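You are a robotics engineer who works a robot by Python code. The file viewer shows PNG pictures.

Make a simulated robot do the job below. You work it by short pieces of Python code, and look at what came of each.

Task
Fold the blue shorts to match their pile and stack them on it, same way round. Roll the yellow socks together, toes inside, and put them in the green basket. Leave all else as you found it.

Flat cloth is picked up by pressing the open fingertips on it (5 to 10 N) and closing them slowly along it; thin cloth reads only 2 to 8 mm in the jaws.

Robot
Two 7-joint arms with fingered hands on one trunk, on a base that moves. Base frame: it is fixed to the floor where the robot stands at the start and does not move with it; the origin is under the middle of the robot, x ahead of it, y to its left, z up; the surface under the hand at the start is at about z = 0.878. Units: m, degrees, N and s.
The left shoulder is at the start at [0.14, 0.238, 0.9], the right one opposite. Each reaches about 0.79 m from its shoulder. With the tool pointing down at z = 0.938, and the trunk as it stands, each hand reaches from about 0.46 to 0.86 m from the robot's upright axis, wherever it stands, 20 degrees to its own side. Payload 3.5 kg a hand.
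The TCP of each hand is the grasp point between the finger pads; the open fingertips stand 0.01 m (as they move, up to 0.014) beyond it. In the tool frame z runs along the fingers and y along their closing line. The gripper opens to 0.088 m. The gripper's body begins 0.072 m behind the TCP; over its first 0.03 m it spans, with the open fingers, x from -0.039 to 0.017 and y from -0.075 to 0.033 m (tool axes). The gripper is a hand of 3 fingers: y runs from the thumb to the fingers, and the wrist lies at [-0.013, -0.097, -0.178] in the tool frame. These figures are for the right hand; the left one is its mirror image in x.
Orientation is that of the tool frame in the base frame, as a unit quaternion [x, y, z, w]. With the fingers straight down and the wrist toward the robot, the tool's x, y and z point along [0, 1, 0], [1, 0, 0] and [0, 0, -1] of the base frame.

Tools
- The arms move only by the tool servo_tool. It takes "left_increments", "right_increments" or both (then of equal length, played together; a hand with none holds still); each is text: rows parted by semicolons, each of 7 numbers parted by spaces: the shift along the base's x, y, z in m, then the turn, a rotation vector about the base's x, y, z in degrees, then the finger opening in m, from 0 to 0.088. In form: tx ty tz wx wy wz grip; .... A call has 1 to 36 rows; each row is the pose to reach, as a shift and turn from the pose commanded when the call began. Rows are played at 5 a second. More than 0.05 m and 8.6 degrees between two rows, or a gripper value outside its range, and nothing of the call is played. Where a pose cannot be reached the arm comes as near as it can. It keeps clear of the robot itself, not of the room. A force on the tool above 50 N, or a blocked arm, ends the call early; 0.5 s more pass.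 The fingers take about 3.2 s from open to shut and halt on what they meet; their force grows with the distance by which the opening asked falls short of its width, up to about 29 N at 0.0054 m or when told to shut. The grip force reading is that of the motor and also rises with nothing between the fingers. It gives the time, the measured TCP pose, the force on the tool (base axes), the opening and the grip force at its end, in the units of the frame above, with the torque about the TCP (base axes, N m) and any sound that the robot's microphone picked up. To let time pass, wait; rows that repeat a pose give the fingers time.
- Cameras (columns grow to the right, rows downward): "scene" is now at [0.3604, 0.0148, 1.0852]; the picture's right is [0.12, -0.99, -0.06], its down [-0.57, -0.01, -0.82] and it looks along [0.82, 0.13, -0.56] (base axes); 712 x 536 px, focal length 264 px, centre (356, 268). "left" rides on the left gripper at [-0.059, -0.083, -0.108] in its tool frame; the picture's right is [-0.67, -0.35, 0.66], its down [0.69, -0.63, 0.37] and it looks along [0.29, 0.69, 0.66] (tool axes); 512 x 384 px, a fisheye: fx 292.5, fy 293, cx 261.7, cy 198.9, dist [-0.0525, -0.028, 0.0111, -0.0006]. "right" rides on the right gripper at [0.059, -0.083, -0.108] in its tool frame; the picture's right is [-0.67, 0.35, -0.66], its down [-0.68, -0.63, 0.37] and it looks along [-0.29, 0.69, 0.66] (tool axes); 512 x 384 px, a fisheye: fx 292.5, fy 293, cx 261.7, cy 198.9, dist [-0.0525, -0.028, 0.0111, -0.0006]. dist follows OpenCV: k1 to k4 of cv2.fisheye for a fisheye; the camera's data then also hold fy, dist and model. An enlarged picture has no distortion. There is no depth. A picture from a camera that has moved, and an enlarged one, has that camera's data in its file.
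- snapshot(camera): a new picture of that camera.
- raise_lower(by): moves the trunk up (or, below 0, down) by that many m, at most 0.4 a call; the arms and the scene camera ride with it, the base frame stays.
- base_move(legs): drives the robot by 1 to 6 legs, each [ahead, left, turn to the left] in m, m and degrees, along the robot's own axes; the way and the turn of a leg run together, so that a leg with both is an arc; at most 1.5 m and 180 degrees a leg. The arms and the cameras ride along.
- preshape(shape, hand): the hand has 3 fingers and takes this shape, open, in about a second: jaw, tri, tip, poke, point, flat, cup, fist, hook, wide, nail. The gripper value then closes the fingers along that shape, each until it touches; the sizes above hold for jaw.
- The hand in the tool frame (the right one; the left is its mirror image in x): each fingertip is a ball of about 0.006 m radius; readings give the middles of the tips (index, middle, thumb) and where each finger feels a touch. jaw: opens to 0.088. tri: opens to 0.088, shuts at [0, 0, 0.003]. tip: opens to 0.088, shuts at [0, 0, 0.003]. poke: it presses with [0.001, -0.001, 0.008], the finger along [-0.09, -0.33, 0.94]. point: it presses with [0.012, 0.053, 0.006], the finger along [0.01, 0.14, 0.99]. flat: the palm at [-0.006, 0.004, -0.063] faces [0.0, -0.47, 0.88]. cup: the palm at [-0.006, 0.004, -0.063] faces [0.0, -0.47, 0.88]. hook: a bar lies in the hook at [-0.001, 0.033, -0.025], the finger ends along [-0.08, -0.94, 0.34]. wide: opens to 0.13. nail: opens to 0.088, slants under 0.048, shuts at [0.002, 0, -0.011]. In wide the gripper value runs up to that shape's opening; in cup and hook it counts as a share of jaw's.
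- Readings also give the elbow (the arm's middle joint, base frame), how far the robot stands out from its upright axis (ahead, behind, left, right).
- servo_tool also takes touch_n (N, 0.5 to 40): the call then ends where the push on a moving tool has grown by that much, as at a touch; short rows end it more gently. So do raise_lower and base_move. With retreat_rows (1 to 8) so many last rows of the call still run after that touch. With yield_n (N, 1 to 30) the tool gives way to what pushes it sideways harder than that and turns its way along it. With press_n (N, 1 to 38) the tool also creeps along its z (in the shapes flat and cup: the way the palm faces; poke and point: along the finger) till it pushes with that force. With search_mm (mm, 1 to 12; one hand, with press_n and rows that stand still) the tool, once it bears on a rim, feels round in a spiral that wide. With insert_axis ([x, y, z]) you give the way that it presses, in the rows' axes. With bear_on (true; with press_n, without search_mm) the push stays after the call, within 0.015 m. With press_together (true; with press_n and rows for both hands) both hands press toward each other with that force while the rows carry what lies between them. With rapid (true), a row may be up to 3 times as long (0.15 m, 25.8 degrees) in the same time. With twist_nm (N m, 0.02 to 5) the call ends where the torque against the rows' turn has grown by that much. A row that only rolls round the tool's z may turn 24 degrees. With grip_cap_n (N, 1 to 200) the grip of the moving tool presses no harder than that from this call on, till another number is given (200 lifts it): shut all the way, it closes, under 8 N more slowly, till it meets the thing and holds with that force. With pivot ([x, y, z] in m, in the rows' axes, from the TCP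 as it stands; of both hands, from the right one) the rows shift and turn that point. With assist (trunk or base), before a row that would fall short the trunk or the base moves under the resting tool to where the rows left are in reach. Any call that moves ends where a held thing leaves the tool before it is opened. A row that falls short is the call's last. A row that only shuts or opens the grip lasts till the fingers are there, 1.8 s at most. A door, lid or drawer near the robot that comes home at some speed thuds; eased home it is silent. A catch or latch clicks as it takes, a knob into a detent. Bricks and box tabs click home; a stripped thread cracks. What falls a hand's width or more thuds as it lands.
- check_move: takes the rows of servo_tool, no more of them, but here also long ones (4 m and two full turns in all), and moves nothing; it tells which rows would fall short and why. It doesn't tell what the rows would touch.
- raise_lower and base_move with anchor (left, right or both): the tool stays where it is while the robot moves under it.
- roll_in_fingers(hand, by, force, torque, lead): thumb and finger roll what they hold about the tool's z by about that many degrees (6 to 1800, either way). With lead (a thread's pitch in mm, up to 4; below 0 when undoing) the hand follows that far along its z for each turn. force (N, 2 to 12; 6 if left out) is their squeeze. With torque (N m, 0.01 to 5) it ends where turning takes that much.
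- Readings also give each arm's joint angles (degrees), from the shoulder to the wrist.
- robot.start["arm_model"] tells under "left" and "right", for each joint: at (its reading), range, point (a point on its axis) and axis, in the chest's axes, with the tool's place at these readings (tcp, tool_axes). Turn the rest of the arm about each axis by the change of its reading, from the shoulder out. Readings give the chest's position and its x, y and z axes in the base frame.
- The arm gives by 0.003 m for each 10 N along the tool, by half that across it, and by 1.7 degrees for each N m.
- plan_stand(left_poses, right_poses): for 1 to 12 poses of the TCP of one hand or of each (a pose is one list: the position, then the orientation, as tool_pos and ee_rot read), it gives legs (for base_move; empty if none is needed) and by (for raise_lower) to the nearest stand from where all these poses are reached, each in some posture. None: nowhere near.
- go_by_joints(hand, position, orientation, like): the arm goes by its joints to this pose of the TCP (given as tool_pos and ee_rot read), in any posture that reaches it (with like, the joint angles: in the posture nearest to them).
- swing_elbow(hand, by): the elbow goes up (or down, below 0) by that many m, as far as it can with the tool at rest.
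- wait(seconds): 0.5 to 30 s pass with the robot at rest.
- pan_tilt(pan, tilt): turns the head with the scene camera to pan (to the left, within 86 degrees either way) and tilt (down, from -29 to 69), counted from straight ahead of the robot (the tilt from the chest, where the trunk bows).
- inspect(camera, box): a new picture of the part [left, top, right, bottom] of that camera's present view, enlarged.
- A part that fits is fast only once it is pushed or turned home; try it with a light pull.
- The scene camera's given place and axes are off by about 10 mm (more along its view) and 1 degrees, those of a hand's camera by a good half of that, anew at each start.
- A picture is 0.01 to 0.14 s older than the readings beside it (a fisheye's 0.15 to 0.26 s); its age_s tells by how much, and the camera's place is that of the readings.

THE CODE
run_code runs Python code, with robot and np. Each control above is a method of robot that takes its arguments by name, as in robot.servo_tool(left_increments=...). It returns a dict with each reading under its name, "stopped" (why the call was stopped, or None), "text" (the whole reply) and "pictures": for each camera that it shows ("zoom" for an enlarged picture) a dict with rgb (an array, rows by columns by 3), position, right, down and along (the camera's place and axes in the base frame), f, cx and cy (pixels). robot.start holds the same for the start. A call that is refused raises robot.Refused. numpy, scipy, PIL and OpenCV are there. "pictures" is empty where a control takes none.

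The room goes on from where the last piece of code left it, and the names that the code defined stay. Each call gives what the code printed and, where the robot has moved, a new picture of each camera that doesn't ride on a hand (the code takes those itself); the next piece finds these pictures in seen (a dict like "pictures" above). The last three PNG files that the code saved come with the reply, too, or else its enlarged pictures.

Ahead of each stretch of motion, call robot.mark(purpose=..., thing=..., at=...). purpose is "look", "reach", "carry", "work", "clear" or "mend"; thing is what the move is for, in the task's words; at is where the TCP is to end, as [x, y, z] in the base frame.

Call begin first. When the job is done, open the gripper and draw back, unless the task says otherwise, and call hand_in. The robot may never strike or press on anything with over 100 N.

Request:
begin()

```text
The code runs in /workdir/runs/start0.
t: 0.0
left_tool_pos: [0.4024, 0.3903, 1.0062]
left_ee_rot: [0.707, 0.707, -0.002, -0.001]
left_force: [0.0, 0.0, 0.0]
left_moment: [0.0, 0.0, 0.0]
left_width: 0.0877
left_gripper_force: 0.1
left_shape: jaw
left_fingertips: [[-0.0049, 0.0497, 0.0021], [0.0088, 0.0503, 0.0026], [-0.0004, -0.0498, 0.0011]]
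left_joint angles: [-51.7, 94.4, 132.6, 114.2, 151.4, -123.1, 74.5]
left_elbow: [0.134, 0.527, 0.99]
right_tool_pos: [0.4917, -0.0464, 1.1048]
right_ee_rot: [0.707, 0.708, 0.0, 0.0]
right_force: [0.0, 0.0, 0.0]
right_moment: [0.0, 0.0, 0.0]
right_width: 0.0875
right_gripper_force: 0.0
right_shape: jaw
right_fingertips: [[0.005, 0.0494, 0.0012], [-0.0092, 0.0499, 0.0037], [0.0009, -0.0503, 0.0011]]
right_joint angles: [163.6, 53.8, -68.6, 89.0, -135.2, 141.4, -162.9]
right_elbow: [0.366, -0.306, 1.136]
trunk travel left (down, up): [-0.016, 0.439]
robot x, y, heading: [-0.0038, -0.0025, -0.0]
stands out: [0.56, 0.25, 0.6, 0.37]
chest position: [0.1173, 0.0006, 0.9057]
chest axes: [[0.8757, -0.0003, -0.4829], [0.0, 1.0, -0.0006], [0.4829, 0.0005, 0.8757]]
head pan, tilt: [7.6, 5.7]
at 0 s; pictures: scene
```

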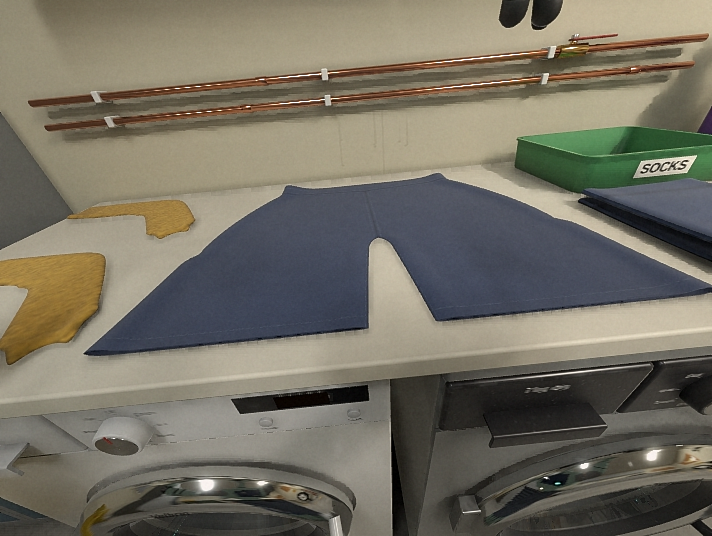

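```python
import json
print(robot.start.keys())
for k,v in robot.start.items():
    if k not in ('pictures','text'): print(k, v)
p=robot.start['pictures']['scene']
print({k:v for k,v in p.items() if k!='rgb'})
from PIL import Image
r=robot.snapshot(camera='left'); Image.fromarray(r['pictures']['left']['rgb']).save('l.png')
r=robot.snapshot(camera='right'); Image.fromarray(r['pictures']['right']['rgb']).save('r.png')
r=robot.inspect(camera='scene',box=[500,100,712,300]); Image.fromarray(r['pictures']['zoom']['rgb']).save('z.png')
print({k:v for k,v in r['pictures']['zoom'].items() if k!='rgb'})
```

```text
dict_keys(['stopped', 'text', 't', 'left_tool_pos', 'left_ee_rot', 'left_force', 'left_moment', 'left_width', 'left_gripper_force', 'left_shape', 'left_fingertips', 'left_joint angles', 'left_elbow', 'right_tool_pos', 'right_ee_rot', 'right_force', 'right_moment', 'right_width', 'right_gripper_force', 'right_shape', 'right_fingertips', 'right_joint angles', 'right_elbow', 'trunk travel left (down, up)', 'robot x, y, heading', 'stands out', 'chest position', 'chest axes', 'head pan, tilt', 'pictures', 'arm_model'])
stopped None
t 0.0
left_tool_pos [0.4024, 0.3903, 1.0062]
left_ee_rot [0.707, 0.707, -0.002, -0.001]
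left_force [0.0, 0.0, 0.0]
left_moment [0.0, 0.0, 0.0]
left_width 0.0877
left_gripper_force 0.1
left_shape jaw
left_fingertips [[-0.0049, 0.0497, 0.0021], [0.0088, 0.0503, 0.0026], [-0.0004, -0.0498, 0.0011]]
left_joint angles [-51.7, 94.4, 132.6, 114.2, 151.4, -123.1, 74.5]
left_elbow [0.134, 0.527, 0.99]
right_tool_pos [0.4917, -0.0464, 1.1048]
right_ee_rot [0.707, 0.708, 0.0, 0.0]
right_force [0.0, 0.0, 0.0]
right_moment [0.0, 0.0, 0.0]
right_width 0.0875
right_gripper_force 0.0
right_shape jaw
right_fingertips [[0.005, 0.0494, 0.0012], [-0.0092, 0.0499, 0.0037], [0.0009, -0.0503, 0.0011]]
right_joint angles [163.6, 53.8, -68.6, 89.0, -135.2, 141.4, -162.9]
right_elbow [0.366, -0.306, 1.136]
trunk travel left (down, up) [-0.016, 0.439]
robot x, y, heading [-0.0038, -0.0025, -0.0]
stands out [0.56, 0.25, 0.6, 0.37]
chest position [0.1173, 0.0006, 0.9057]
chest axes [[0.8757, -0.0003, -0.4829], [0.0, 1.0, -0.0006], [0.4829, 0.0005, 0.8757]]
head pan, tilt [7.6, 5.7]
arm_model {'left': {'at': [-51.68, 94.36, 132.62, 114.23, 151.43, -123.07, 74.49], 'range': [[-66.0, 170.0], [-23.0, 147.0], [-147.0, 147.0], [2.0, 144.0], [-164.0, 164.0], [-164.0, 164.0], [-172.0, 172.0]], 'point': [[0.0383, 0.1725, -0.001], [0.0226, 0.2376, 0.0062], [0.0069, 0.3254, 0.0204], [-0.0259, 0.5265, 0.0818], [-0.0105, 0.5029, 0.1735], [0.0284, 0.4018, 0.3349], [0.0785, 0.4018, 0.3123]], 'axis': [[0.0009, -0.9552, -0.296], [0.6216, 0.2325, -0.7481], [0.1748, -0.972, -0.1568], [0.9745, 0.1936, -0.1138], [-0.2003, 0.5201, -0.8303], [-0.7992, -0.2315, -0.5547], [-0.9114, 0.0002, 0.4115]], 'slides': [False, False, False, False, False, False, False], 'tcp': [0.1988, 0.3891, 0.2254], 'tool_axes': [[0.0002, 1.0, -0.0001], [0.8771, -0.0001, 0.4803], [0.4803, -0.0001, -0.8771]]}, 'right': {'at': [163.57,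 53.79, -68.61, 88.99, -135.17, 141.38, -162.92], 'range': [[-66.0, 170.0], [-23.0, 147.0], [-147.0, 147.0], [2.0, 144.0], [-164.0, 164.0], [-164.0, 164.0], [-172.0, 172.0]], 'point': [[0.0384, -0.1736, -0.0012], [0.044, -0.2294, 0.0361], [0.0643, -0.2604, 0.1185], [0.1062, -0.3065, 0.3219], [0.0954, -0.2349, 0.3849], [0.0585, -0.0609, 0.4631], [0.1087, -0.0608, 0.4407]], 'axis': [[-0.0004, -0.9555, 0.295], [0.9598, -0.0832, -0.2682], [0.2252, -0.3424, 0.9122], [-0.9548, -0.2639, 0.1367], [-0.1899, 0.8955, 0.4025], [0.3518, 0.8288, -0.4352], [0.9133, 0.0019, -0.4073]], 'slides': [False, False, False, False, False, False, False], 'tcp': [0.2294, -0.0478, 0.3544], 'tool_axes': [[-0.0017, 1.0, 0.0009], [0.8749, 0.001, 0.4843], [0.4843, 0.0016, -0.8749]]}}
{'position': array([0.3604, 0.0148, 1.0852]), 'right': array([ 0.1161, -0.9912, -0.0634]), 'down': array([-0.567 , -0.0137, -0.8236]), 'along': array([ 0.8155,  0.1315, -0.5636]), 'f': 263.6, 'cx': 356.0, 'cy': 268.0, 'age_s': 0.043}
{'position': array([0.3604, 0.0148, 1.0852]), 'right': array([ 0.1161, -0.9912, -0.0634]), 'down': array([-0.567 , -0.0137, -0.8236]), 'along': array([ 0.8155,  0.1315, -0.5636]), 'f': 706.5, 'cx': -242.1, 'cy': 450.2, 'age_s': 0.043}
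at 0 s; pictures: l.png, r.png, z.png
```

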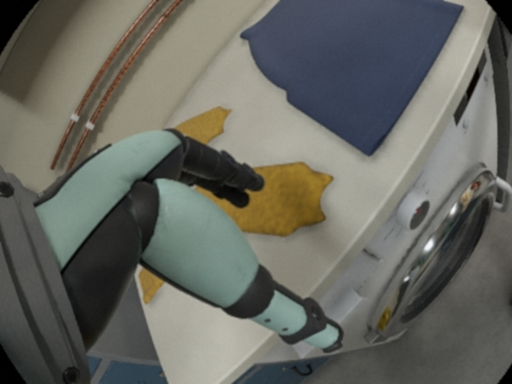

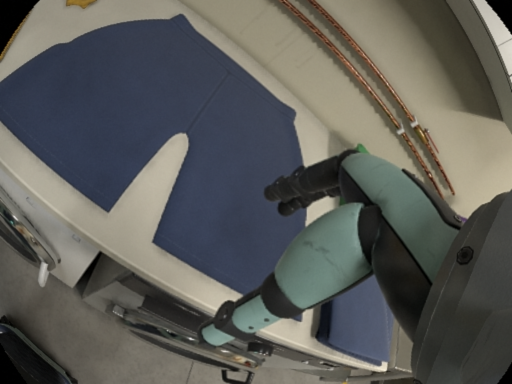

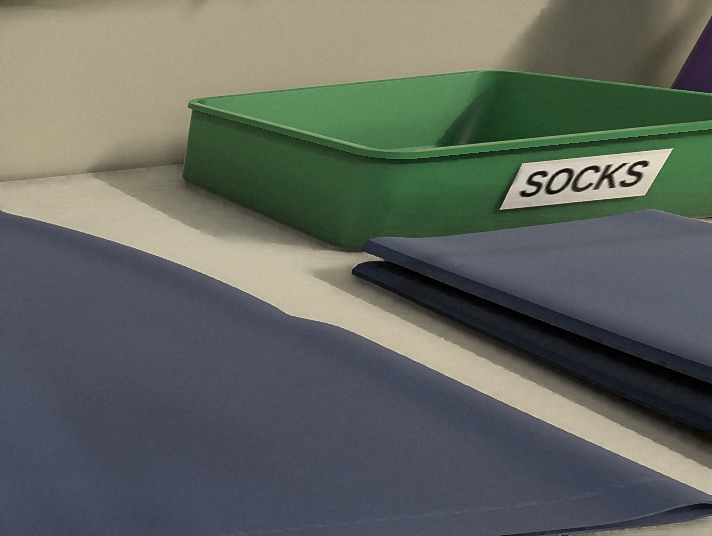

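```python
def save(p,name): Image.fromarray(p['rgb']).save(name)
robot.mark(purpose='look',thing='pile of shorts',at=[0.4917,-0.0464,1.1048])
r=robot.pan_tilt(pan=-40,tilt=0)
p_r0=robot.snapshot(camera='scene')['pictures']['scene']; save(p_r0,'a.png')
print({k:v for k,v in p_r0.items() if k!='rgb'})
print(r['text'])
```

```text
{'position': array([ 0.343 , -0.067 ,  1.1069]), 'right': array([-0.5634, -0.7654,  0.3112]), 'down': array([-4.832e-01, -2.000e-04, -8.755e-01]), 'along': array([ 0.6702, -0.6436, -0.3697]), 'f': 263.6, 'cx': 356.0, 'cy': 268.0, 'age_s': 0.028}
t: 1.6
left_tool_pos: [0.4026, 0.3899, 1.0061]
left_ee_rot: [0.707, 0.707, -0.003, -0.002]
left_force: [0.2, 0.2, 0.4]
left_moment: [0.0, 0.04, 0.0]
left_width: 0.0877
left_gripper_force: 0.1
left_shape: jaw
left_fingertips: [[-0.0049, 0.0497, 0.0021], [0.0088, 0.0503, 0.0026], [-0.0004, -0.0498, 0.0011]]
left_joint angles: [-51.7, 94.4, 132.6, 114.3, 151.5, -123.1, 74.6]
left_elbow: [0.134, 0.527, 0.99]
right_tool_pos: [0.4918, -0.0467, 1.1049]
right_ee_rot: [0.707, 0.708, -0.001, -0.001]
right_force: [0.2, -0.1, 0.4]
right_moment: [0.01, 0.04, 0.0]
right_width: 0.0877
right_gripper_force: 0.0
right_shape: jaw
right_fingertips: [[0.005, 0.0494, 0.0012], [-0.0092, 0.0499, 0.0037], [0.0009, -0.0503, 0.0011]]
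right_joint angles: [163.6, 53.8, -68.7, 88.9, -135.1, 141.4, -163.0]
right_elbow: [0.366, -0.306, 1.137]
trunk travel left (down, up): [-0.016, 0.439]
robot x, y, heading: [-0.0038, -0.0025, -0.0]
stands out: [0.56, 0.25, 0.6, 0.37]
chest position: [0.1173, 0.0005, 0.9057]
chest axes: [[0.8757, -0.0003, -0.4829], [0.0, 1.0, -0.0006], [0.4829, 0.0005, 0.8757]]
head pan, tilt: [-40.0, 0.0]
at 2 s; pictures: scene, a.png
```

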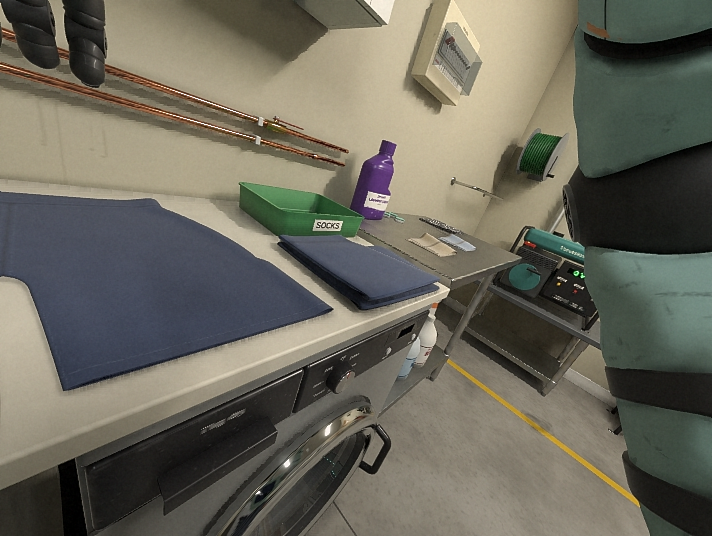

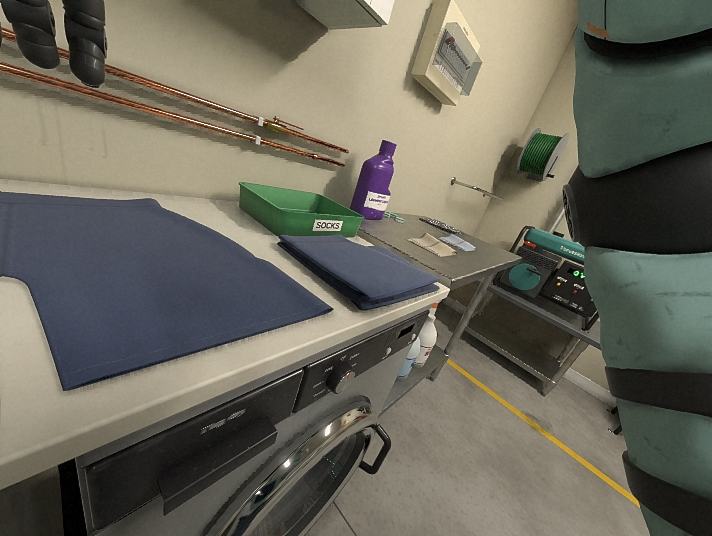

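```python
z_r0=robot.inspect(camera='scene',box=[265,195,455,338])['pictures']['zoom']; save(z_r0,'a.png')
z=robot.inspect(camera='scene',box=[335,255,445,338])['pictures']['zoom']; save(z,'b.png')
z=robot.inspect(camera='scene',box=[270,215,370,290])['pictures']['zoom']; save(z,'c.png')
def ray(p,u,v):
    d=p['along']+p['right']*(u-p['cx'])/p['f']+p['down']*(v-p['cy'])/p.get('fy',p['f'])
    return d/np.linalg.norm(d)
import cv2
def ray(p,u,v):
    if 'dist' in p and p['dist'] is not None:
        K=np.array([[p['f'],0,p['cx']],[0,p.get('fy',p['f']),p['cy']],[0,0,1.]])
        xy=cv2.fisheye.undistortPoints(np.array([[[u,v]]],float),K,np.array(p['dist'],float))[0,0]
    else:
        xy=[(u-p['cx'])/p['f'],(v-p['cy'])/p['f']]
    d=np.array(p['along'])+np.array(p['right'])*xy[0]+np.array(p['down'])*xy[1]
    return d/np.linalg.norm(d)
def hit(p,u,v,z=0.878):
    d=ray(p,u,v); o=np.array(p['position']); return o+d*(z-o[2])/d[2]
def proj(p,P):
    P=np.atleast_2d(np.array(P,float))-np.array(p['position'])
    c=np.stack([P@np.array(p['right']),P@np.array(p['down']),P@np.array(p['along'])],1)
    if 'dist' in p and p['dist'] is not None:
        r=np.hypot(c[:,0],c[:,1]); th=np.arctan2(r,c[:,2]); k=p['dist']
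        td=th*(1+k[0]*th**2+k[1]*th**4+k[2]*th**6+k[3]*th**8)
        s=td/np.maximum(r,1e-9)
        return np.stack([p['cx']+p['f']*c[:,0]*s,p['cy']+p.get('fy',p['f'])*c[:,1]*s],1)
    zz=np.maximum(c[:,2],1e-6)
    return np.stack([p['cx']+p['f']*c[:,0]/zz,p['cy']+p['f']*c[:,1]/zz],1)
p0=robot.start['pictures']['scene']
for n,uv in dict(hemLo=(85,354),hemLi=(368,328),crotch=(379,237),hemRi=(437,321),wL=(287,185),wR=(441,173),edge1=(0,404),edge2=(700,336),wall1=(200,193),wall2=(500,165)).items():
    print(n,hit(p0,*uv).round(3))
for n,uv in dict(hemRo=(333,310),hemRi=(63,390),wR=(157,199),pileFL=(360,309),pileFR=(440,292),pileBL=(279,243),corner=(450,288)).items():
    print(n,hit(p_r0,*uv).round(3))
```

```text
hemLo [0.498 0.324 0.878]
hemLi [0.55  0.038 0.878]
crotch [0.752 0.035 0.878]
hemRi [ 0.564 -0.034  0.878]
wL [1.054 0.299 0.878]
wR [ 1.123 -0.117  0.878]
edge1 [0.444 0.351 0.878]
edge2 [ 0.558 -0.266  0.878]
wall1 [1.005 0.528 0.878]
wall2 [ 1.185 -0.289  0.878]
hemRo [ 0.617 -0.313  0.878]
hemRi [ 0.562 -0.025  0.878]
wR [ 1.088 -0.107  0.878]
pileFL [ 0.611 -0.366  0.878]
pileFR [ 0.635 -0.647  0.878]
pileBL [ 0.877 -0.322  0.878]
corner [ 0.648 -0.712  0.878]
at 2 s; pictures: a.png, b.png, c.png
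```

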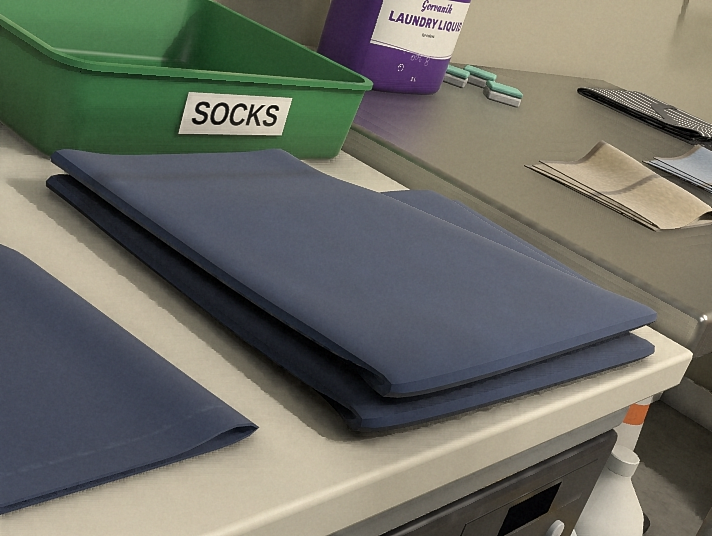

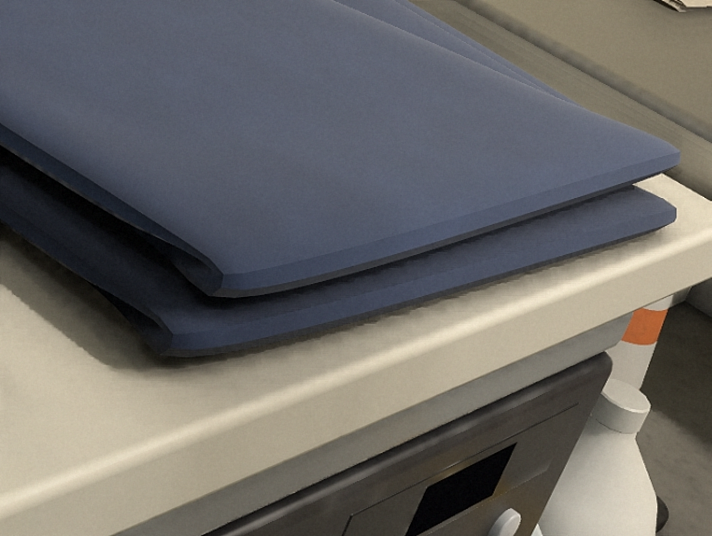

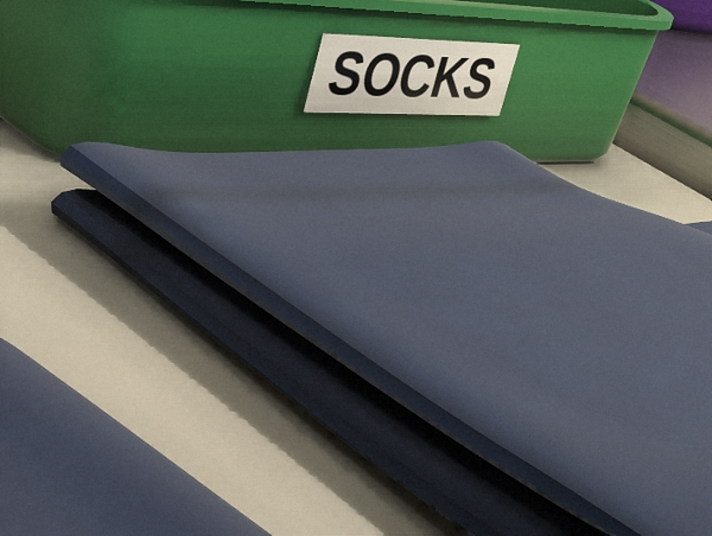

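```python
robot.mark(purpose='look',thing='shorts, their pile and the socks',at=[0.49,-0.047,1.40])
r=robot.raise_lower(by=0.30)
print(r['text'])
```

```text
t: 5.8
left_tool_pos: [0.403, 0.3905, 1.3051]
left_ee_rot: [0.707, 0.707, -0.002, -0.003]
left_force: [-0.5, -0.2, 2.4]
left_moment: [-0.12, 0.09, 0.01]
left_width: 0.0877
left_gripper_force: 0.0
left_shape: jaw
left_fingertips: [[-0.0049, 0.0497, 0.0021], [0.0088, 0.0503, 0.0026], [-0.0004, -0.0498, 0.0011]]
left_joint angles: [-24.5, 113.9, 57.7, 103.3, 131.2, -92.7, 55.5]
left_elbow: [0.063, 0.509, 1.372]
right_tool_pos: [0.4929, -0.0467, 1.4038]
right_ee_rot: [0.706, 0.708, 0.001, 0.001]
right_force: [-0.6, -0.1, -0.5]
right_moment: [0.02, -0.13, -0.06]
right_width: 0.0877
right_gripper_force: 0.1
right_shape: jaw
right_fingertips: [[0.005, 0.0494, 0.0012], [-0.0092, 0.0499, 0.0037], [0.0009, -0.0503, 0.0011]]
right_joint angles: [137.0, 46.5, -89.5, 75.7, -109.0, 102.1, -154.0]
right_elbow: [0.242, -0.287, 1.491]
trunk travel left (down, up): [-0.316, 0.139]
robot x, y, heading: [-0.0038, -0.0025, -0.0]
stands out: [0.56, 0.23, 0.58, 0.36]
chest position: [-0.0125, 0.0008, 1.2418]
chest axes: [[0.9985, 0.0, -0.0542], [0.0, 1.0, -0.0006], [0.0542, 0.0006, 0.9985]]
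head pan, tilt: [-40.1, 0.0]
at 6 s; pictures: scene
```

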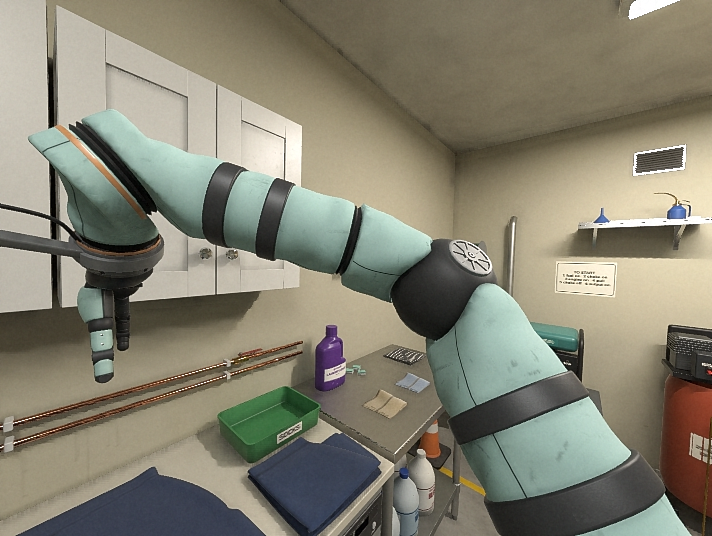

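```python
p_r1=seen['scene']
print({k:v for k,v in p_r1.items() if k!='rgb'})
z_r1=robot.inspect(camera='scene',box=[235,416,395,536])['pictures']['zoom']; save(z_r1,'a.png')
zb_r1=robot.inspect(camera='scene',box=[200,370,360,490])['pictures']['zoom']
hl1=robot.snapshot(camera='left')['pictures']['left']; hr1=robot.snapshot(camera='right')['pictures']['right']
Image.fromarray(np.hstack([hl1['rgb'],hr1['rgb']])).save('b.png')
robot.mark(purpose='look',thing='shorts and socks',at=[0.49,-0.047,1.40])
r=robot.pan_tilt(pan=10,tilt=38)
```

```text
{'position': array([ 0.1033, -0.0667,  1.5211]), 'right': array([-0.6425, -0.7655,  0.0353]), 'down': array([-5.450e-02, -3.000e-04, -9.985e-01]), 'along': array([ 0.7643, -0.6435, -0.0415]), 'f': 263.6, 'cx': 356.0, 'cy': 268.0, 'age_s': 0.034}
at 7 s; pictures: scene, a.png, b.png
```

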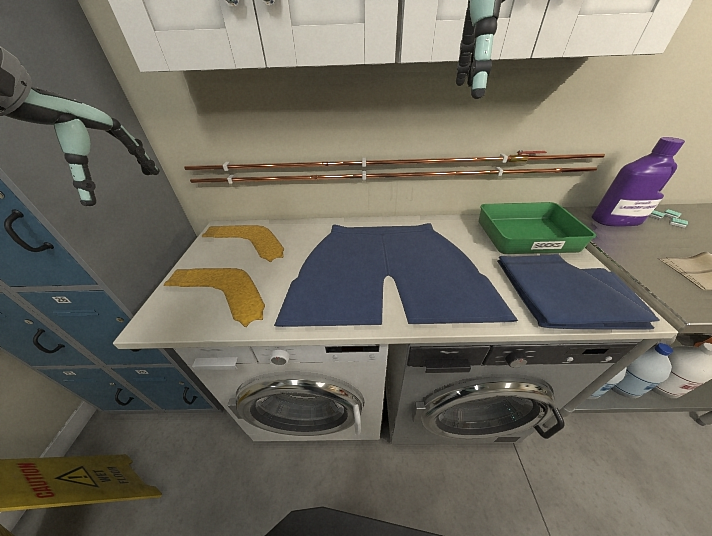

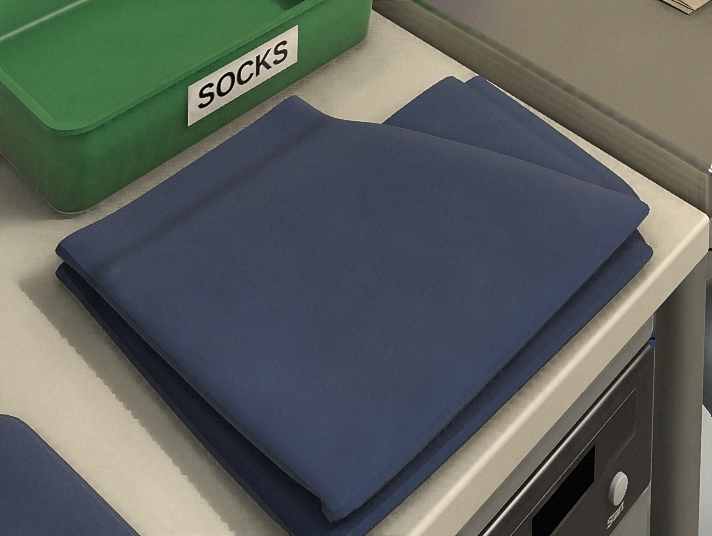

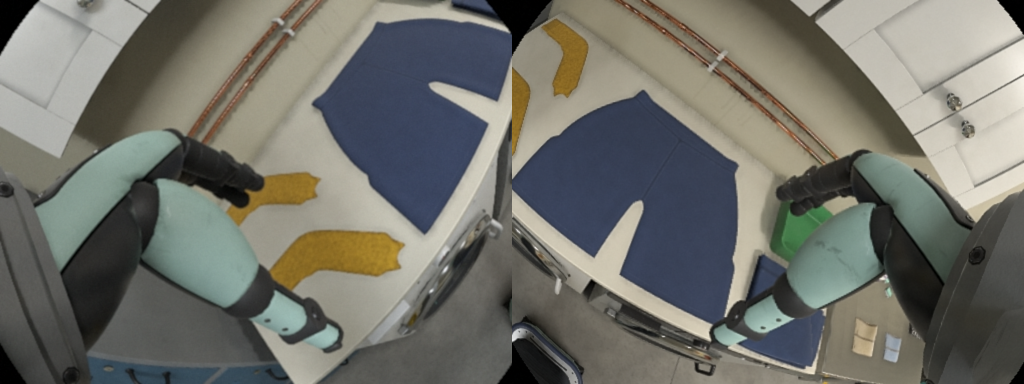

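```python
p2=seen['scene']
print({k:v for k,v in p2.items() if k!='rgb'})
def zoom(box,cam='scene'): return robot.inspect(camera=cam,box=box)['pictures']['zoom']
zs=[zoom([140,200,330,343]),zoom([260,170,530,373]),zoom([470,190,690,355])]
TH=np.radians(10.5)
def ortho(ps,a0,a1,b0,b1,z=0.878,res=0.0015,th=None,grid=0.1):
    # counter frame: a = into wall, b = left.  image: up = a, left = b
    th=TH if th is None else th
    A=np.arange(a1,a0,-res); B=np.arange(b1,b0,-res)
    BB,AA=np.meshgrid(B,A)
    X=AA*np.cos(th)-BB*np.sin(th); Y=AA*np.sin(th)+BB*np.cos(th)
    P=np.stack([X.ravel(),Y.ravel(),np.full(X.size,z)],1)
    out=np.zeros(X.shape+(3,),np.uint8)
    for p in ps:
        uv=proj(p,P).astype(np.float32); h,w=p['rgb'].shape[:2]
        mx=uv[:,0].reshape(X.shape); my=uv[:,1].reshape(X.shape)
        im=cv2.remap(p['rgb'],mx-0.5,my-0.5,cv2.INTER_LINEAR)
        m=(mx>1)&(mx<w-1)&(my>1)&(my<h-1)
        out[m]=im[m]
    if grid:
        ov=out.copy()
        for a in np.arange(np.ceil(a0/grid)*grid,a1,grid):
            r_=int(round((a1-a)/res)); cv2.line(ov,(0,r_),(out.shape[1],r_),(255,0,0),1); cv2.putText(out,'%.2f'%a,(2,r_-2),0,0.4,(255,0,0),1); cv2.putText(ov,'%.2f'%a,(2,r_-2),0,0.4,(255,0,0),1)
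        for b in np.arange(np.ceil(b0/grid)*grid,b1,grid):
            c_=int(round((b1-b)/res)); cv2.line(ov,(c_,0),(c_,out.shape[0]),(255,0,0),1); cv2.putText(out,'%.2f'%b,(c_+2,12),0,0.4,(255,0,0),1); cv2.putText(ov,'%.2f'%b,(c_+2,12),0,0.4,(255,0,0),1)
        out=cv2.addWeighted(out,0.7,ov,0.3,0)
    return out
Image.fromarray(ortho([p2]+zs,0.4,1.25,-0.95,0.85,res=0.0013)).save('a.png')
save(zs[0],'b.png'); save(zs[2],'c.png')
```

```text
{'position': array([0.1154, 0.0179, 1.4505]), 'right': array([ 0.173 , -0.9849, -0.0087]), 'down': array([-0.6467, -0.1069, -0.7552]), 'along': array([ 0.7428,  0.1363, -0.6554]), 'f': 263.6, 'cx': 356.0, 'cy': 268.0, 'age_s': 0.048}
at 7 s; pictures: a.png, b.png, c.png
```

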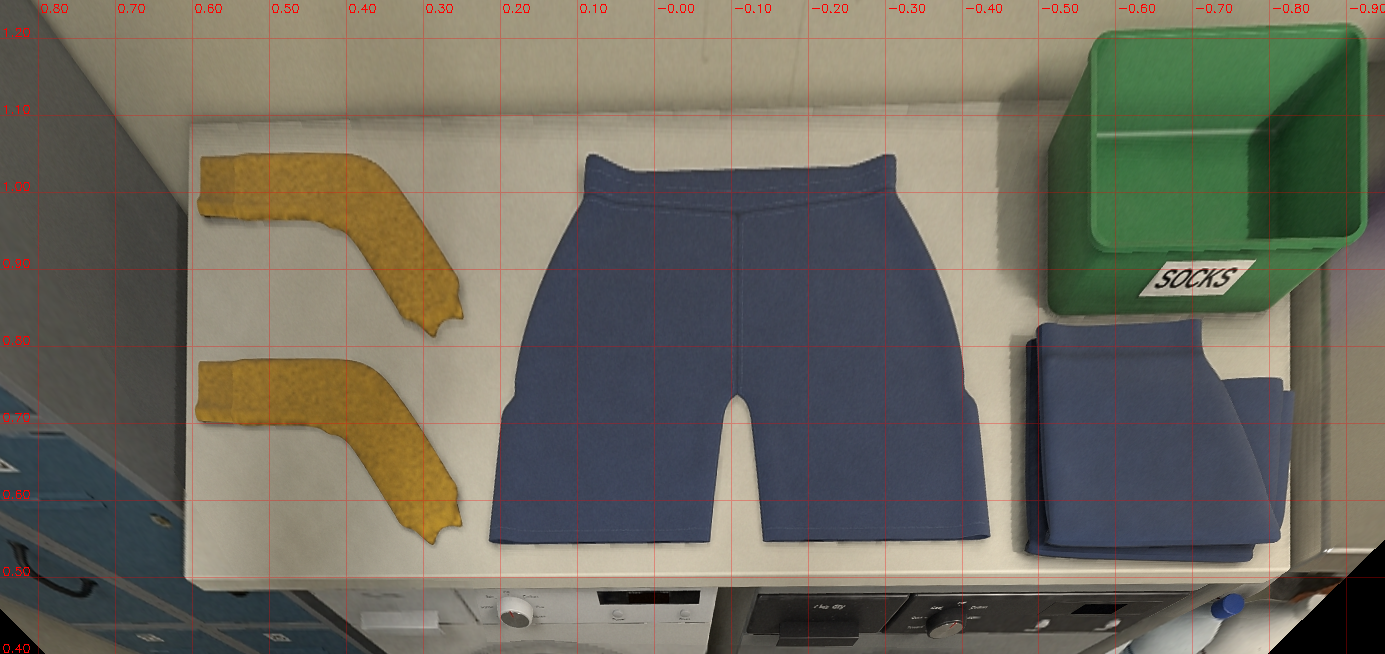

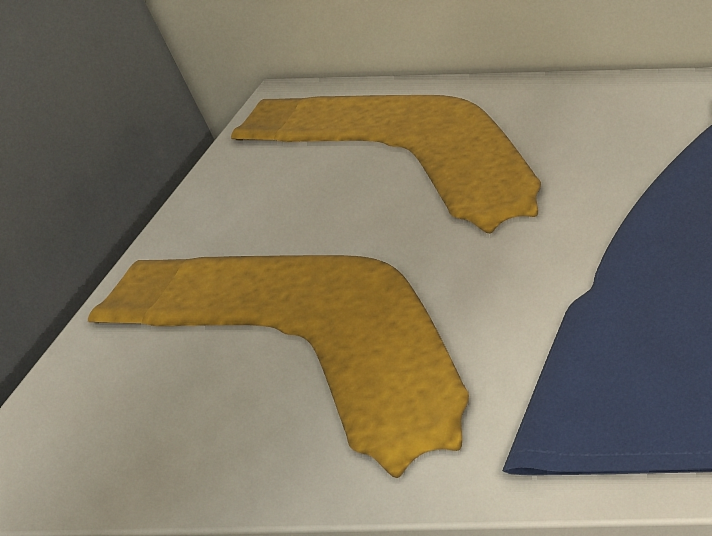

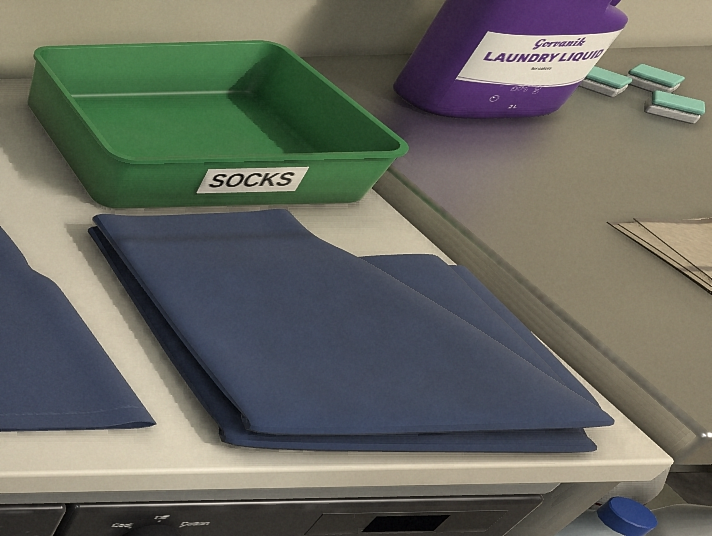

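```python
zb=zoom([220,330,580,536]); save(zb,'a.png')
zh=zoom([0,230,200,384],'right'); save(zh,'b.png')
print({k:v for k,v in zh.items() if k!='rgb'})
print({k:v for k,v in hr1.items() if k!='rgb'})
zp=zoom([490,235,670,345]); save(zp,'c.png')
```

```text
{'position': array([0.4096, 0.0127, 1.5134]), 'right': array([ 0.3499, -0.6679,  0.6568]), 'down': array([-0.6271, -0.6879, -0.3653]), 'along': array([ 0.6959, -0.2841, -0.6596]), 'f': 251.5, 'cx': 539.1, 'cy': -27.5, 'age_s': 0.202}
{'position': array([0.4101, 0.0122, 1.5125]), 'right': array([ 0.3491, -0.6681,  0.6571]), 'down': array([-0.6265, -0.6879, -0.3665]), 'along': array([ 0.6969, -0.2837, -0.6586]), 'f': 292.5, 'cx': 261.7, 'cy': 198.9, 'fy': 293.0, 'dist': array([-0.0525, -0.028 ,  0.0111, -0.0006]), 'model': 'fisheye', 'age_s': 0.187}
at 7 s; pictures: a.png, b.png, c.png
```

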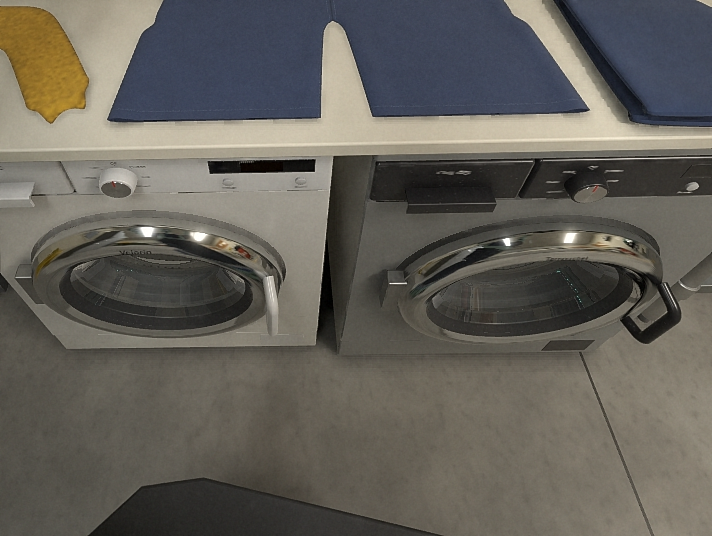

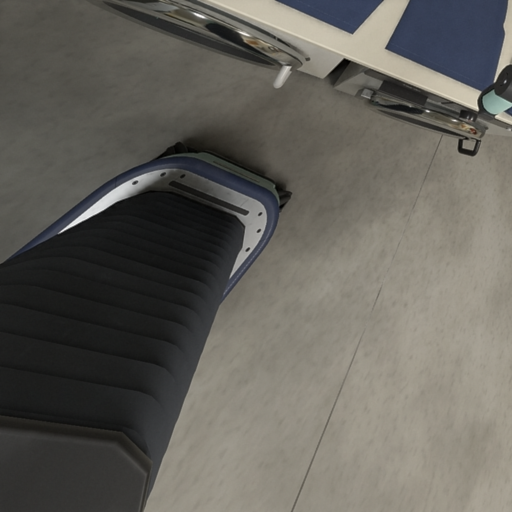

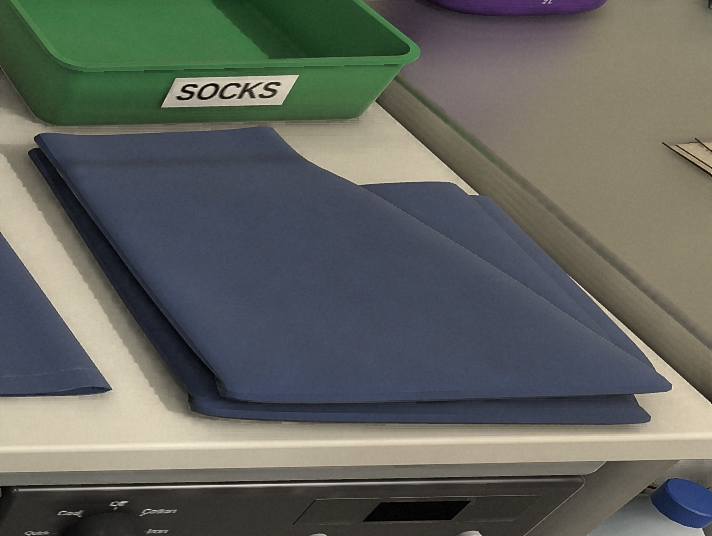

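```python
TH=np.radians(10.8)
def toC(P):
    P=np.array(P,float); c,s=np.cos(TH),np.sin(TH)
    return np.stack([P[...,0]*c+P[...,1]*s,-P[...,0]*s+P[...,1]*c,P[...,2]],-1)
def toB(P):
    P=np.array(P,float); c,s=np.cos(TH),np.sin(TH)
    return np.stack([P[...,0]*c-P[...,1]*s,P[...,0]*s+P[...,1]*c,P[...,2]],-1)
def tri(obs):
    A=np.zeros((3,3)); b=np.zeros(3)
    for p,u,v in obs:
        d=ray(p,u,v); M=np.eye(3)-np.outer(d,d); A+=M; b+=M@np.array(p['position'])
    X=np.linalg.solve(A,b)
    return X,[float(np.linalg.norm(np.cross(X-np.array(p['position']),ray(p,u,v)))) for p,u,v in obs]
np.set_printoptions(precision=4,suppress=True,linewidth=160)
for n,o in dict(handleW=[(zb,274,335),(zh,278,84)],handleB=[(zb,648,340),(zh,473,153)],
  pile_top_BL=[(zp,35,137),(z_r0,52,155),(z_r1,57,250)],pile_top_BR=[(zp,272,127),(z_r0,283,150),(z_r1,295,96)],
  pile_top_FR=[(zp,671,387),(z_r0,655,316),(z_r1,649,208)],pile_top_FL=[(zp,229,399),(z_r0,388,390),(z_r1,333,519)],
  pile_low_BL=[(zp,29,153),(z_r0,47,182),(z_r1,56,271)],pile_low_FR=[(zp,650,418),(z_r0,654,348),(z_r1,652,253)],
  hemRo=[(zp,111,389),(z_r0,258,428)], cornerR=[(zs[2],672,459),(z_r0,691,354),(z_r1,709,217)]).items():
    X,e=tri(o); print(n,toC(X),np.round(e,4))
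for z in (0,0.1,0.2,0.3): print(z,hit(zh,180,143,z),hit(zh,290,193,z),hit(zh,185,158,z),hit(zh,274,192,z))
print('machine foot',toC(hit(zb,66,348,0)),toC(hit(zb,316,344,0)),toC(hit(zb,340,354,0)),toC(hit(zb,582,351,0)))
```

```text
handleW [0.4606 0.0001 0.3192] [0.0092 0.0092]
handleB [ 0.45   -0.7573  0.2722] [0.0094 0.0094]
pile_top_BL [ 0.7771 -0.4671  0.9051] [0.01  0.007 0.009]
pile_top_BR [ 0.7798 -0.662   0.9073] [0.0117 0.0067 0.0116]
pile_top_FR [ 0.5119 -0.7531  0.9082] [0.0114 0.0046 0.0118]
pile_top_FL [ 0.5174 -0.4777  0.9043] [0.0094 0.0065 0.0088]
pile_low_BL [ 0.7809 -0.4699  0.8862] [0.0094 0.0065 0.0078]
pile_low_FR [ 0.4983 -0.7374  0.8945] [0.012  0.0047 0.0123]
hemRo [ 0.5709 -0.4575  0.8538] [0.0013 0.0013]
cornerR [ 0.4941 -0.8036  0.8814] [0.0124 0.0039 0.0124]
0 [0.2219 0.1794 0.    ] [ 0.2235 -0.1968  0.    ] [0.1979 0.1343 0.    ] [ 0.2101 -0.1508  0.    ]
0.1 [0.2343 0.1684 0.1   ] [ 0.2358 -0.1829  0.1   ] [0.2119 0.1262 0.1   ] [ 0.2233 -0.14    0.1   ]
0.2 [0.2467 0.1573 0.2   ] [ 0.2481 -0.1691  0.2   ] [0.2259 0.1182 0.2   ] [ 0.2365 -0.1292  0.2   ]
0.3 [0.2591 0.1463 0.3   ] [ 0.2604 -0.1553  0.3   ] [0.2399 0.1102 0.3   ] [ 0.2497 -0.1184  0.3   ]
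machine foot [0.5352 0.4948 0.    ] [ 0.5333 -0.1116  0.    ] [ 0.5114 -0.1673  0.    ] [ 0.5078 -0.7476  0.    ]
at 7 s; pictures: none, as the robot has not moved
```

```python
st=robot.snapshot(camera='scene'); print(st.keys())
zfl=zoom([60,140,180,230]); zfr=zoom([430,40,530,115])
Image.fromarray(np.hstack([zfl['rgb'],zfr['rgb']])).save('a.png')
zhl=zoom([225,0,512,300],'left'); zhr=zoom([0,60,300,350],'right')
print(zhl['rgb'].shape,zhr['rgb'].shape)
save(zhl,'b.png'); save(zhr,'c.png')
```

```text
dict_keys(['stopped', 'text', 'taken', 'pictures'])
(512, 512, 3) (512, 512, 3)
at 7 s; pictures: a.png, b.png, c.png
```

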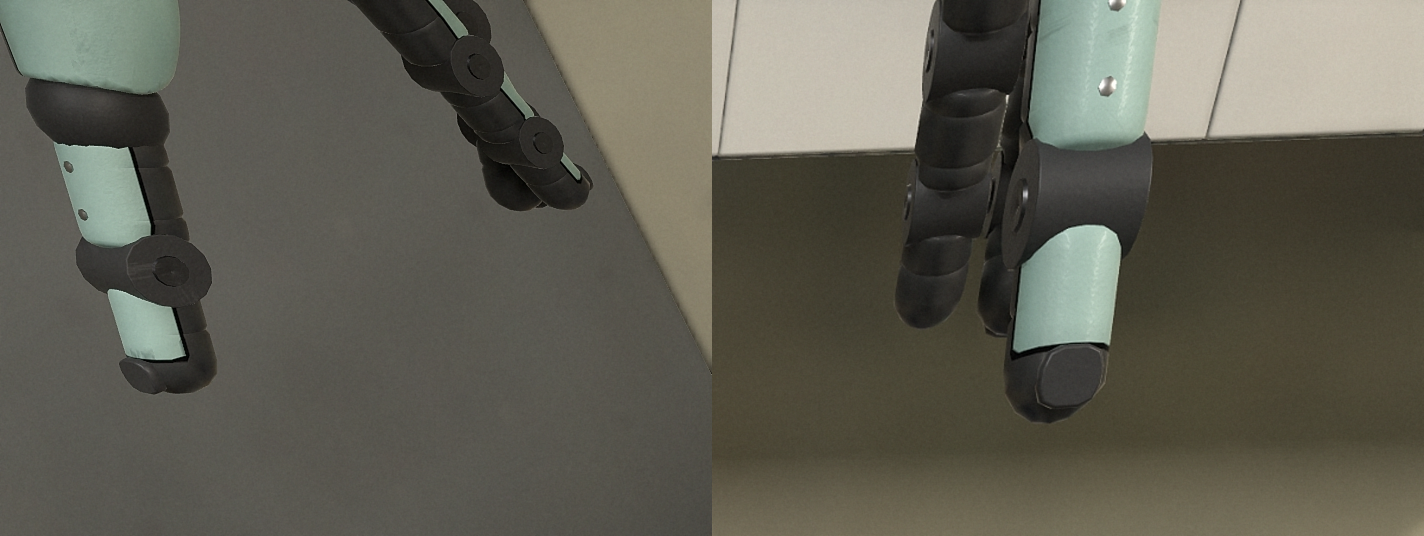

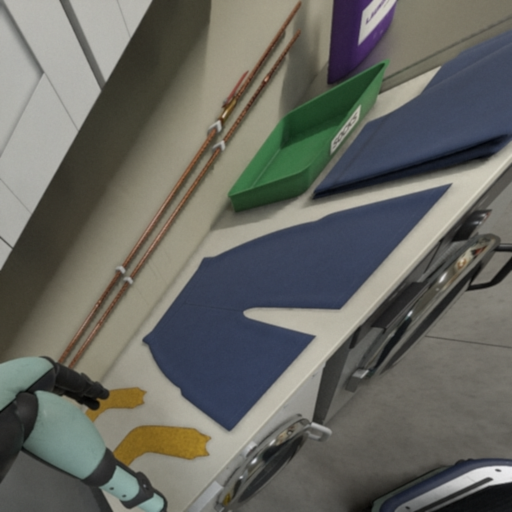

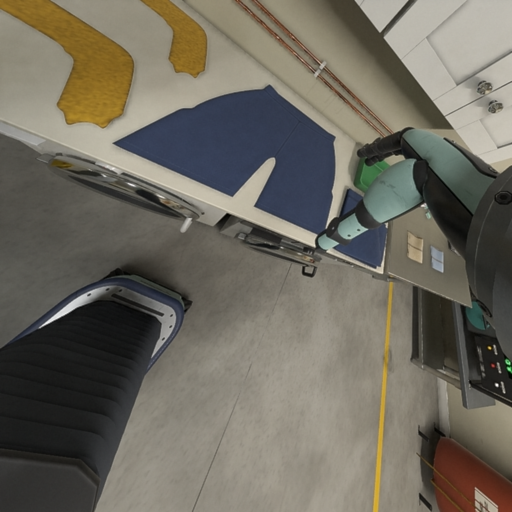

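```python
from scipy.spatial.transform import Rotation as Rot
from scipy.optimize import least_squares
CAL={'scene':np.zeros(6),'left':np.zeros(6),'right':np.zeros(6)}
def fix(p,cam,cal=None):
    c=(CAL if cal is None else cal)[cam]
    R=np.stack([p['right'],p['down'],p['along']],1)
    R2=R@Rot.from_rotvec(c[3:]).as_matrix()
    q=dict(p); q['position']=np.array(p['position'])+R@c[:3]; q['right'],q['down'],q['along']=R2.T
    return q
def tips(r,h):
    return np.array(r[h+'_tool_pos'])+Rot.from_quat(r[h+'_ee_rot']).apply(np.array(r[h+'_fingertips']))
last=r
tl,tr=tips(last,'left'),tips(last,'right')
OBS=[]
def add(p,cam,sig,**kw):
    for n,uv in kw.items(): OBS.append((p,cam,n,np.array(uv,float),sig))
add(p0,'scene',1.5,hemLo=(84,354),hemLi=(368,328),crotch=(379,237),hemRi=(437,321),wL=(287,185),wR=(441,173),toeN=(9,365),toeF=(160,238),c1=(97,96),c2=(111,121),c3=(324,74),c4=(327,100),c5=(552,52),c6=(545,78))
add(p2,'scene',1.0,wL=(333,224),wR=(431,223),c1=(226,166),c2=(230,180),c3=(363,163),c4=(364,176),c5=(504,158),c6=(499,171))
add(zb,'scene',1.5,hemLo=(107,120),hemLi=(321,117),crotch=(332,21),hemRi=(373,116),hemRo=(589,111),toeN=(52,123),hW=(274,335),hB=(648,340))
add(zs[0],'scene',3,toeN=(396,477),toeF=(490,233),hemLo=(503,470))
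add(p_r0,'scene',1.5,hemRo=(333,310),hemRi=(63,390),wR=(157,199),c5=(260,121),c6=(257,141))
add(p_r1,'scene',1.5,wR=(153,467),c5=(228,364),c6=(228,376),c3=(8,424),c4=(8,443))
add(zp,'scene',3,tBL=(35,137),tBR=(272,127),tFR=(671,387),tFL=(229,399),lBL=(29,153),lFR=(650,418),hemRo=(111,389))
add(z_r0,'scene',3,tBL=(52,155),tBR=(283,150),tFR=(655,316),tFL=(388,390),lBL=(47,182),lFR=(654,348),hemRo=(258,428),cR=(691,354),bkFR=(374,83))
add(z_r1,'scene',3,tBL=(57,250),tBR=(295,96),tFR=(649,208),tFL=(333,519),lBL=(56,271),lFR=(652,253),cR=(709,217))
add(zs[2],'scene',3,cR=(672,459),bkFR=(408,148))
add(zhl,'left',1.5,hemLo=(230,430),hemLi=(315,336),crotch=(243,313),hemRi=(341,309),hemRo=(452,184),wL=(143,340),wR=(205,258),c3=(121,270),c4=(128,281),c5=(215,128),c6=(220,146),lBL=(312,197),tBL=(315,190))
add(zhr,'right',1.5,hemLo=(113,143),hemLi=(233,196),crotch=(273,157),hemRi=(254,206),wL=(270,85),wR=(335,137),c3=(322,66),c4=(317,72))
add(zh,'right',3,hW=(278,84),hB=(473,153),hemLi=(352,33),hemRi=(386,49))
KNOWN=dict(lI=tl[0],lM=tl[1],lT=tl[2],rI=tr[0],rM=tr[1],rT=tr[2])
add(zfl,'scene',8,lT=(185,366),lI=(560,186),lM=(510,183))
add(zfr,'scene',8,rI=(218,298),rM=(293,305),rT=(333,385))
def runBA():
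    names=sorted({o[2] for o in OBS}-set(KNOWN))
    X0=[tri([(o[0],*o[3]) for o in OBS if o[2]==n])[0] for n in names]
    def res(x):
        cal={c:x[6*i:6*i+6] for i,c in enumerate(['scene','left','right'])}
        P=dict(zip(names,x[18:].reshape(-1,3))); P.update(KNOWN)
        e=[(proj(fix(p,c,cal),P[n])[0]-uv)/s for p,c,n,uv,s in OBS]
        e.append(x[:6]/np.array([.007,.007,.012,.012,.012,.012])); e.append(x[6:18]/np.tile([.004,.004,.006,.007,.007,.007],2))
        zz=np.array([P[n][2] for n in ['hemLo','hemLi','hemRi','hemRo']]); e.append((zz-0.883)/0.004)
        return np.concatenate(e)
    s=least_squares(res,np.concatenate([np.zeros(18),np.ravel(X0)]),loss='soft_l1')
    for i,c in enumerate(['scene','left','right']): CAL[c]=s.x[6*i:6*i+6]; print(c,CAL[c][:3],np.degrees(CAL[c][3:]))
    P=dict(zip(names,s.x[18:].reshape(-1,3)))
    e=s.fun[:2*len(OBS)].reshape(-1,2); print('rms',np.sqrt((e**2).mean()))
    for o,ee in zip(OBS,e):
        if np.abs(ee).max()>1.5: print('big',o[1],o[2],ee)
    return P
PT=runBA()
for n in PT: print(n,toC(PT[n]))
Image.fromarray(ortho([fix(p,'scene') for p in [p2]+zs],0.4,1.25,-0.95,0.85,z=0.884,res=0.0013)).save('a.png')
```

```text
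scene [0.0037 0.0018 0.0075] [ 0.2591 -0.9013  0.6385]
left [-0.0038  0.0005  0.0003] [ 0.2434 -0.4167  0.2128]
right [ 0.0006  0.001  -0.009 ] [-0.1076 -0.0575  0.3462]
rms 0.536012440507649
big scene c5 [-1.6101  0.0958]
big right hB [-3.4545 -0.7453]
bkFR [ 0.8229 -0.7727  0.9502]
c1 [1.0878 0.463  1.1147]
c2 [1.0871 0.4631 1.0651]
c3 [ 1.0847 -0.0363  1.1136]
c4 [ 1.0926 -0.0359  1.0649]
c5 [ 1.0851 -0.5388  1.1128]
c6 [ 1.0828 -0.538   1.0656]
cR [ 0.5053 -0.7941  0.8761]
crotch [ 0.7345 -0.0993  0.882 ]
hB [ 0.433  -0.6613  0.3629]
hW [0.4537 0.0098 0.3614]
hemLi [ 0.5475 -0.0649  0.8812]
hemLo [0.548  0.2168 0.8859]
hemRi [ 0.5444 -0.133   0.8841]
hemRo [ 0.5459 -0.4166  0.8836]
lBL [ 0.7899 -0.4641  0.8852]
lFR [ 0.5086 -0.729   0.8899]
tBL [ 0.7834 -0.4602  0.9054]
tBR [ 0.7874 -0.6528  0.9056]
tFL [ 0.5234 -0.4698  0.9049]
tFR [ 0.5221 -0.7445  0.9034]
toeF [0.8149 0.2898 0.8846]
toeN [0.5473 0.2923 0.8828]
wL [1.0211 0.0871 0.8998]
wR [ 1.0199 -0.2962  0.8917]
at 7 s; pictures: a.png
```

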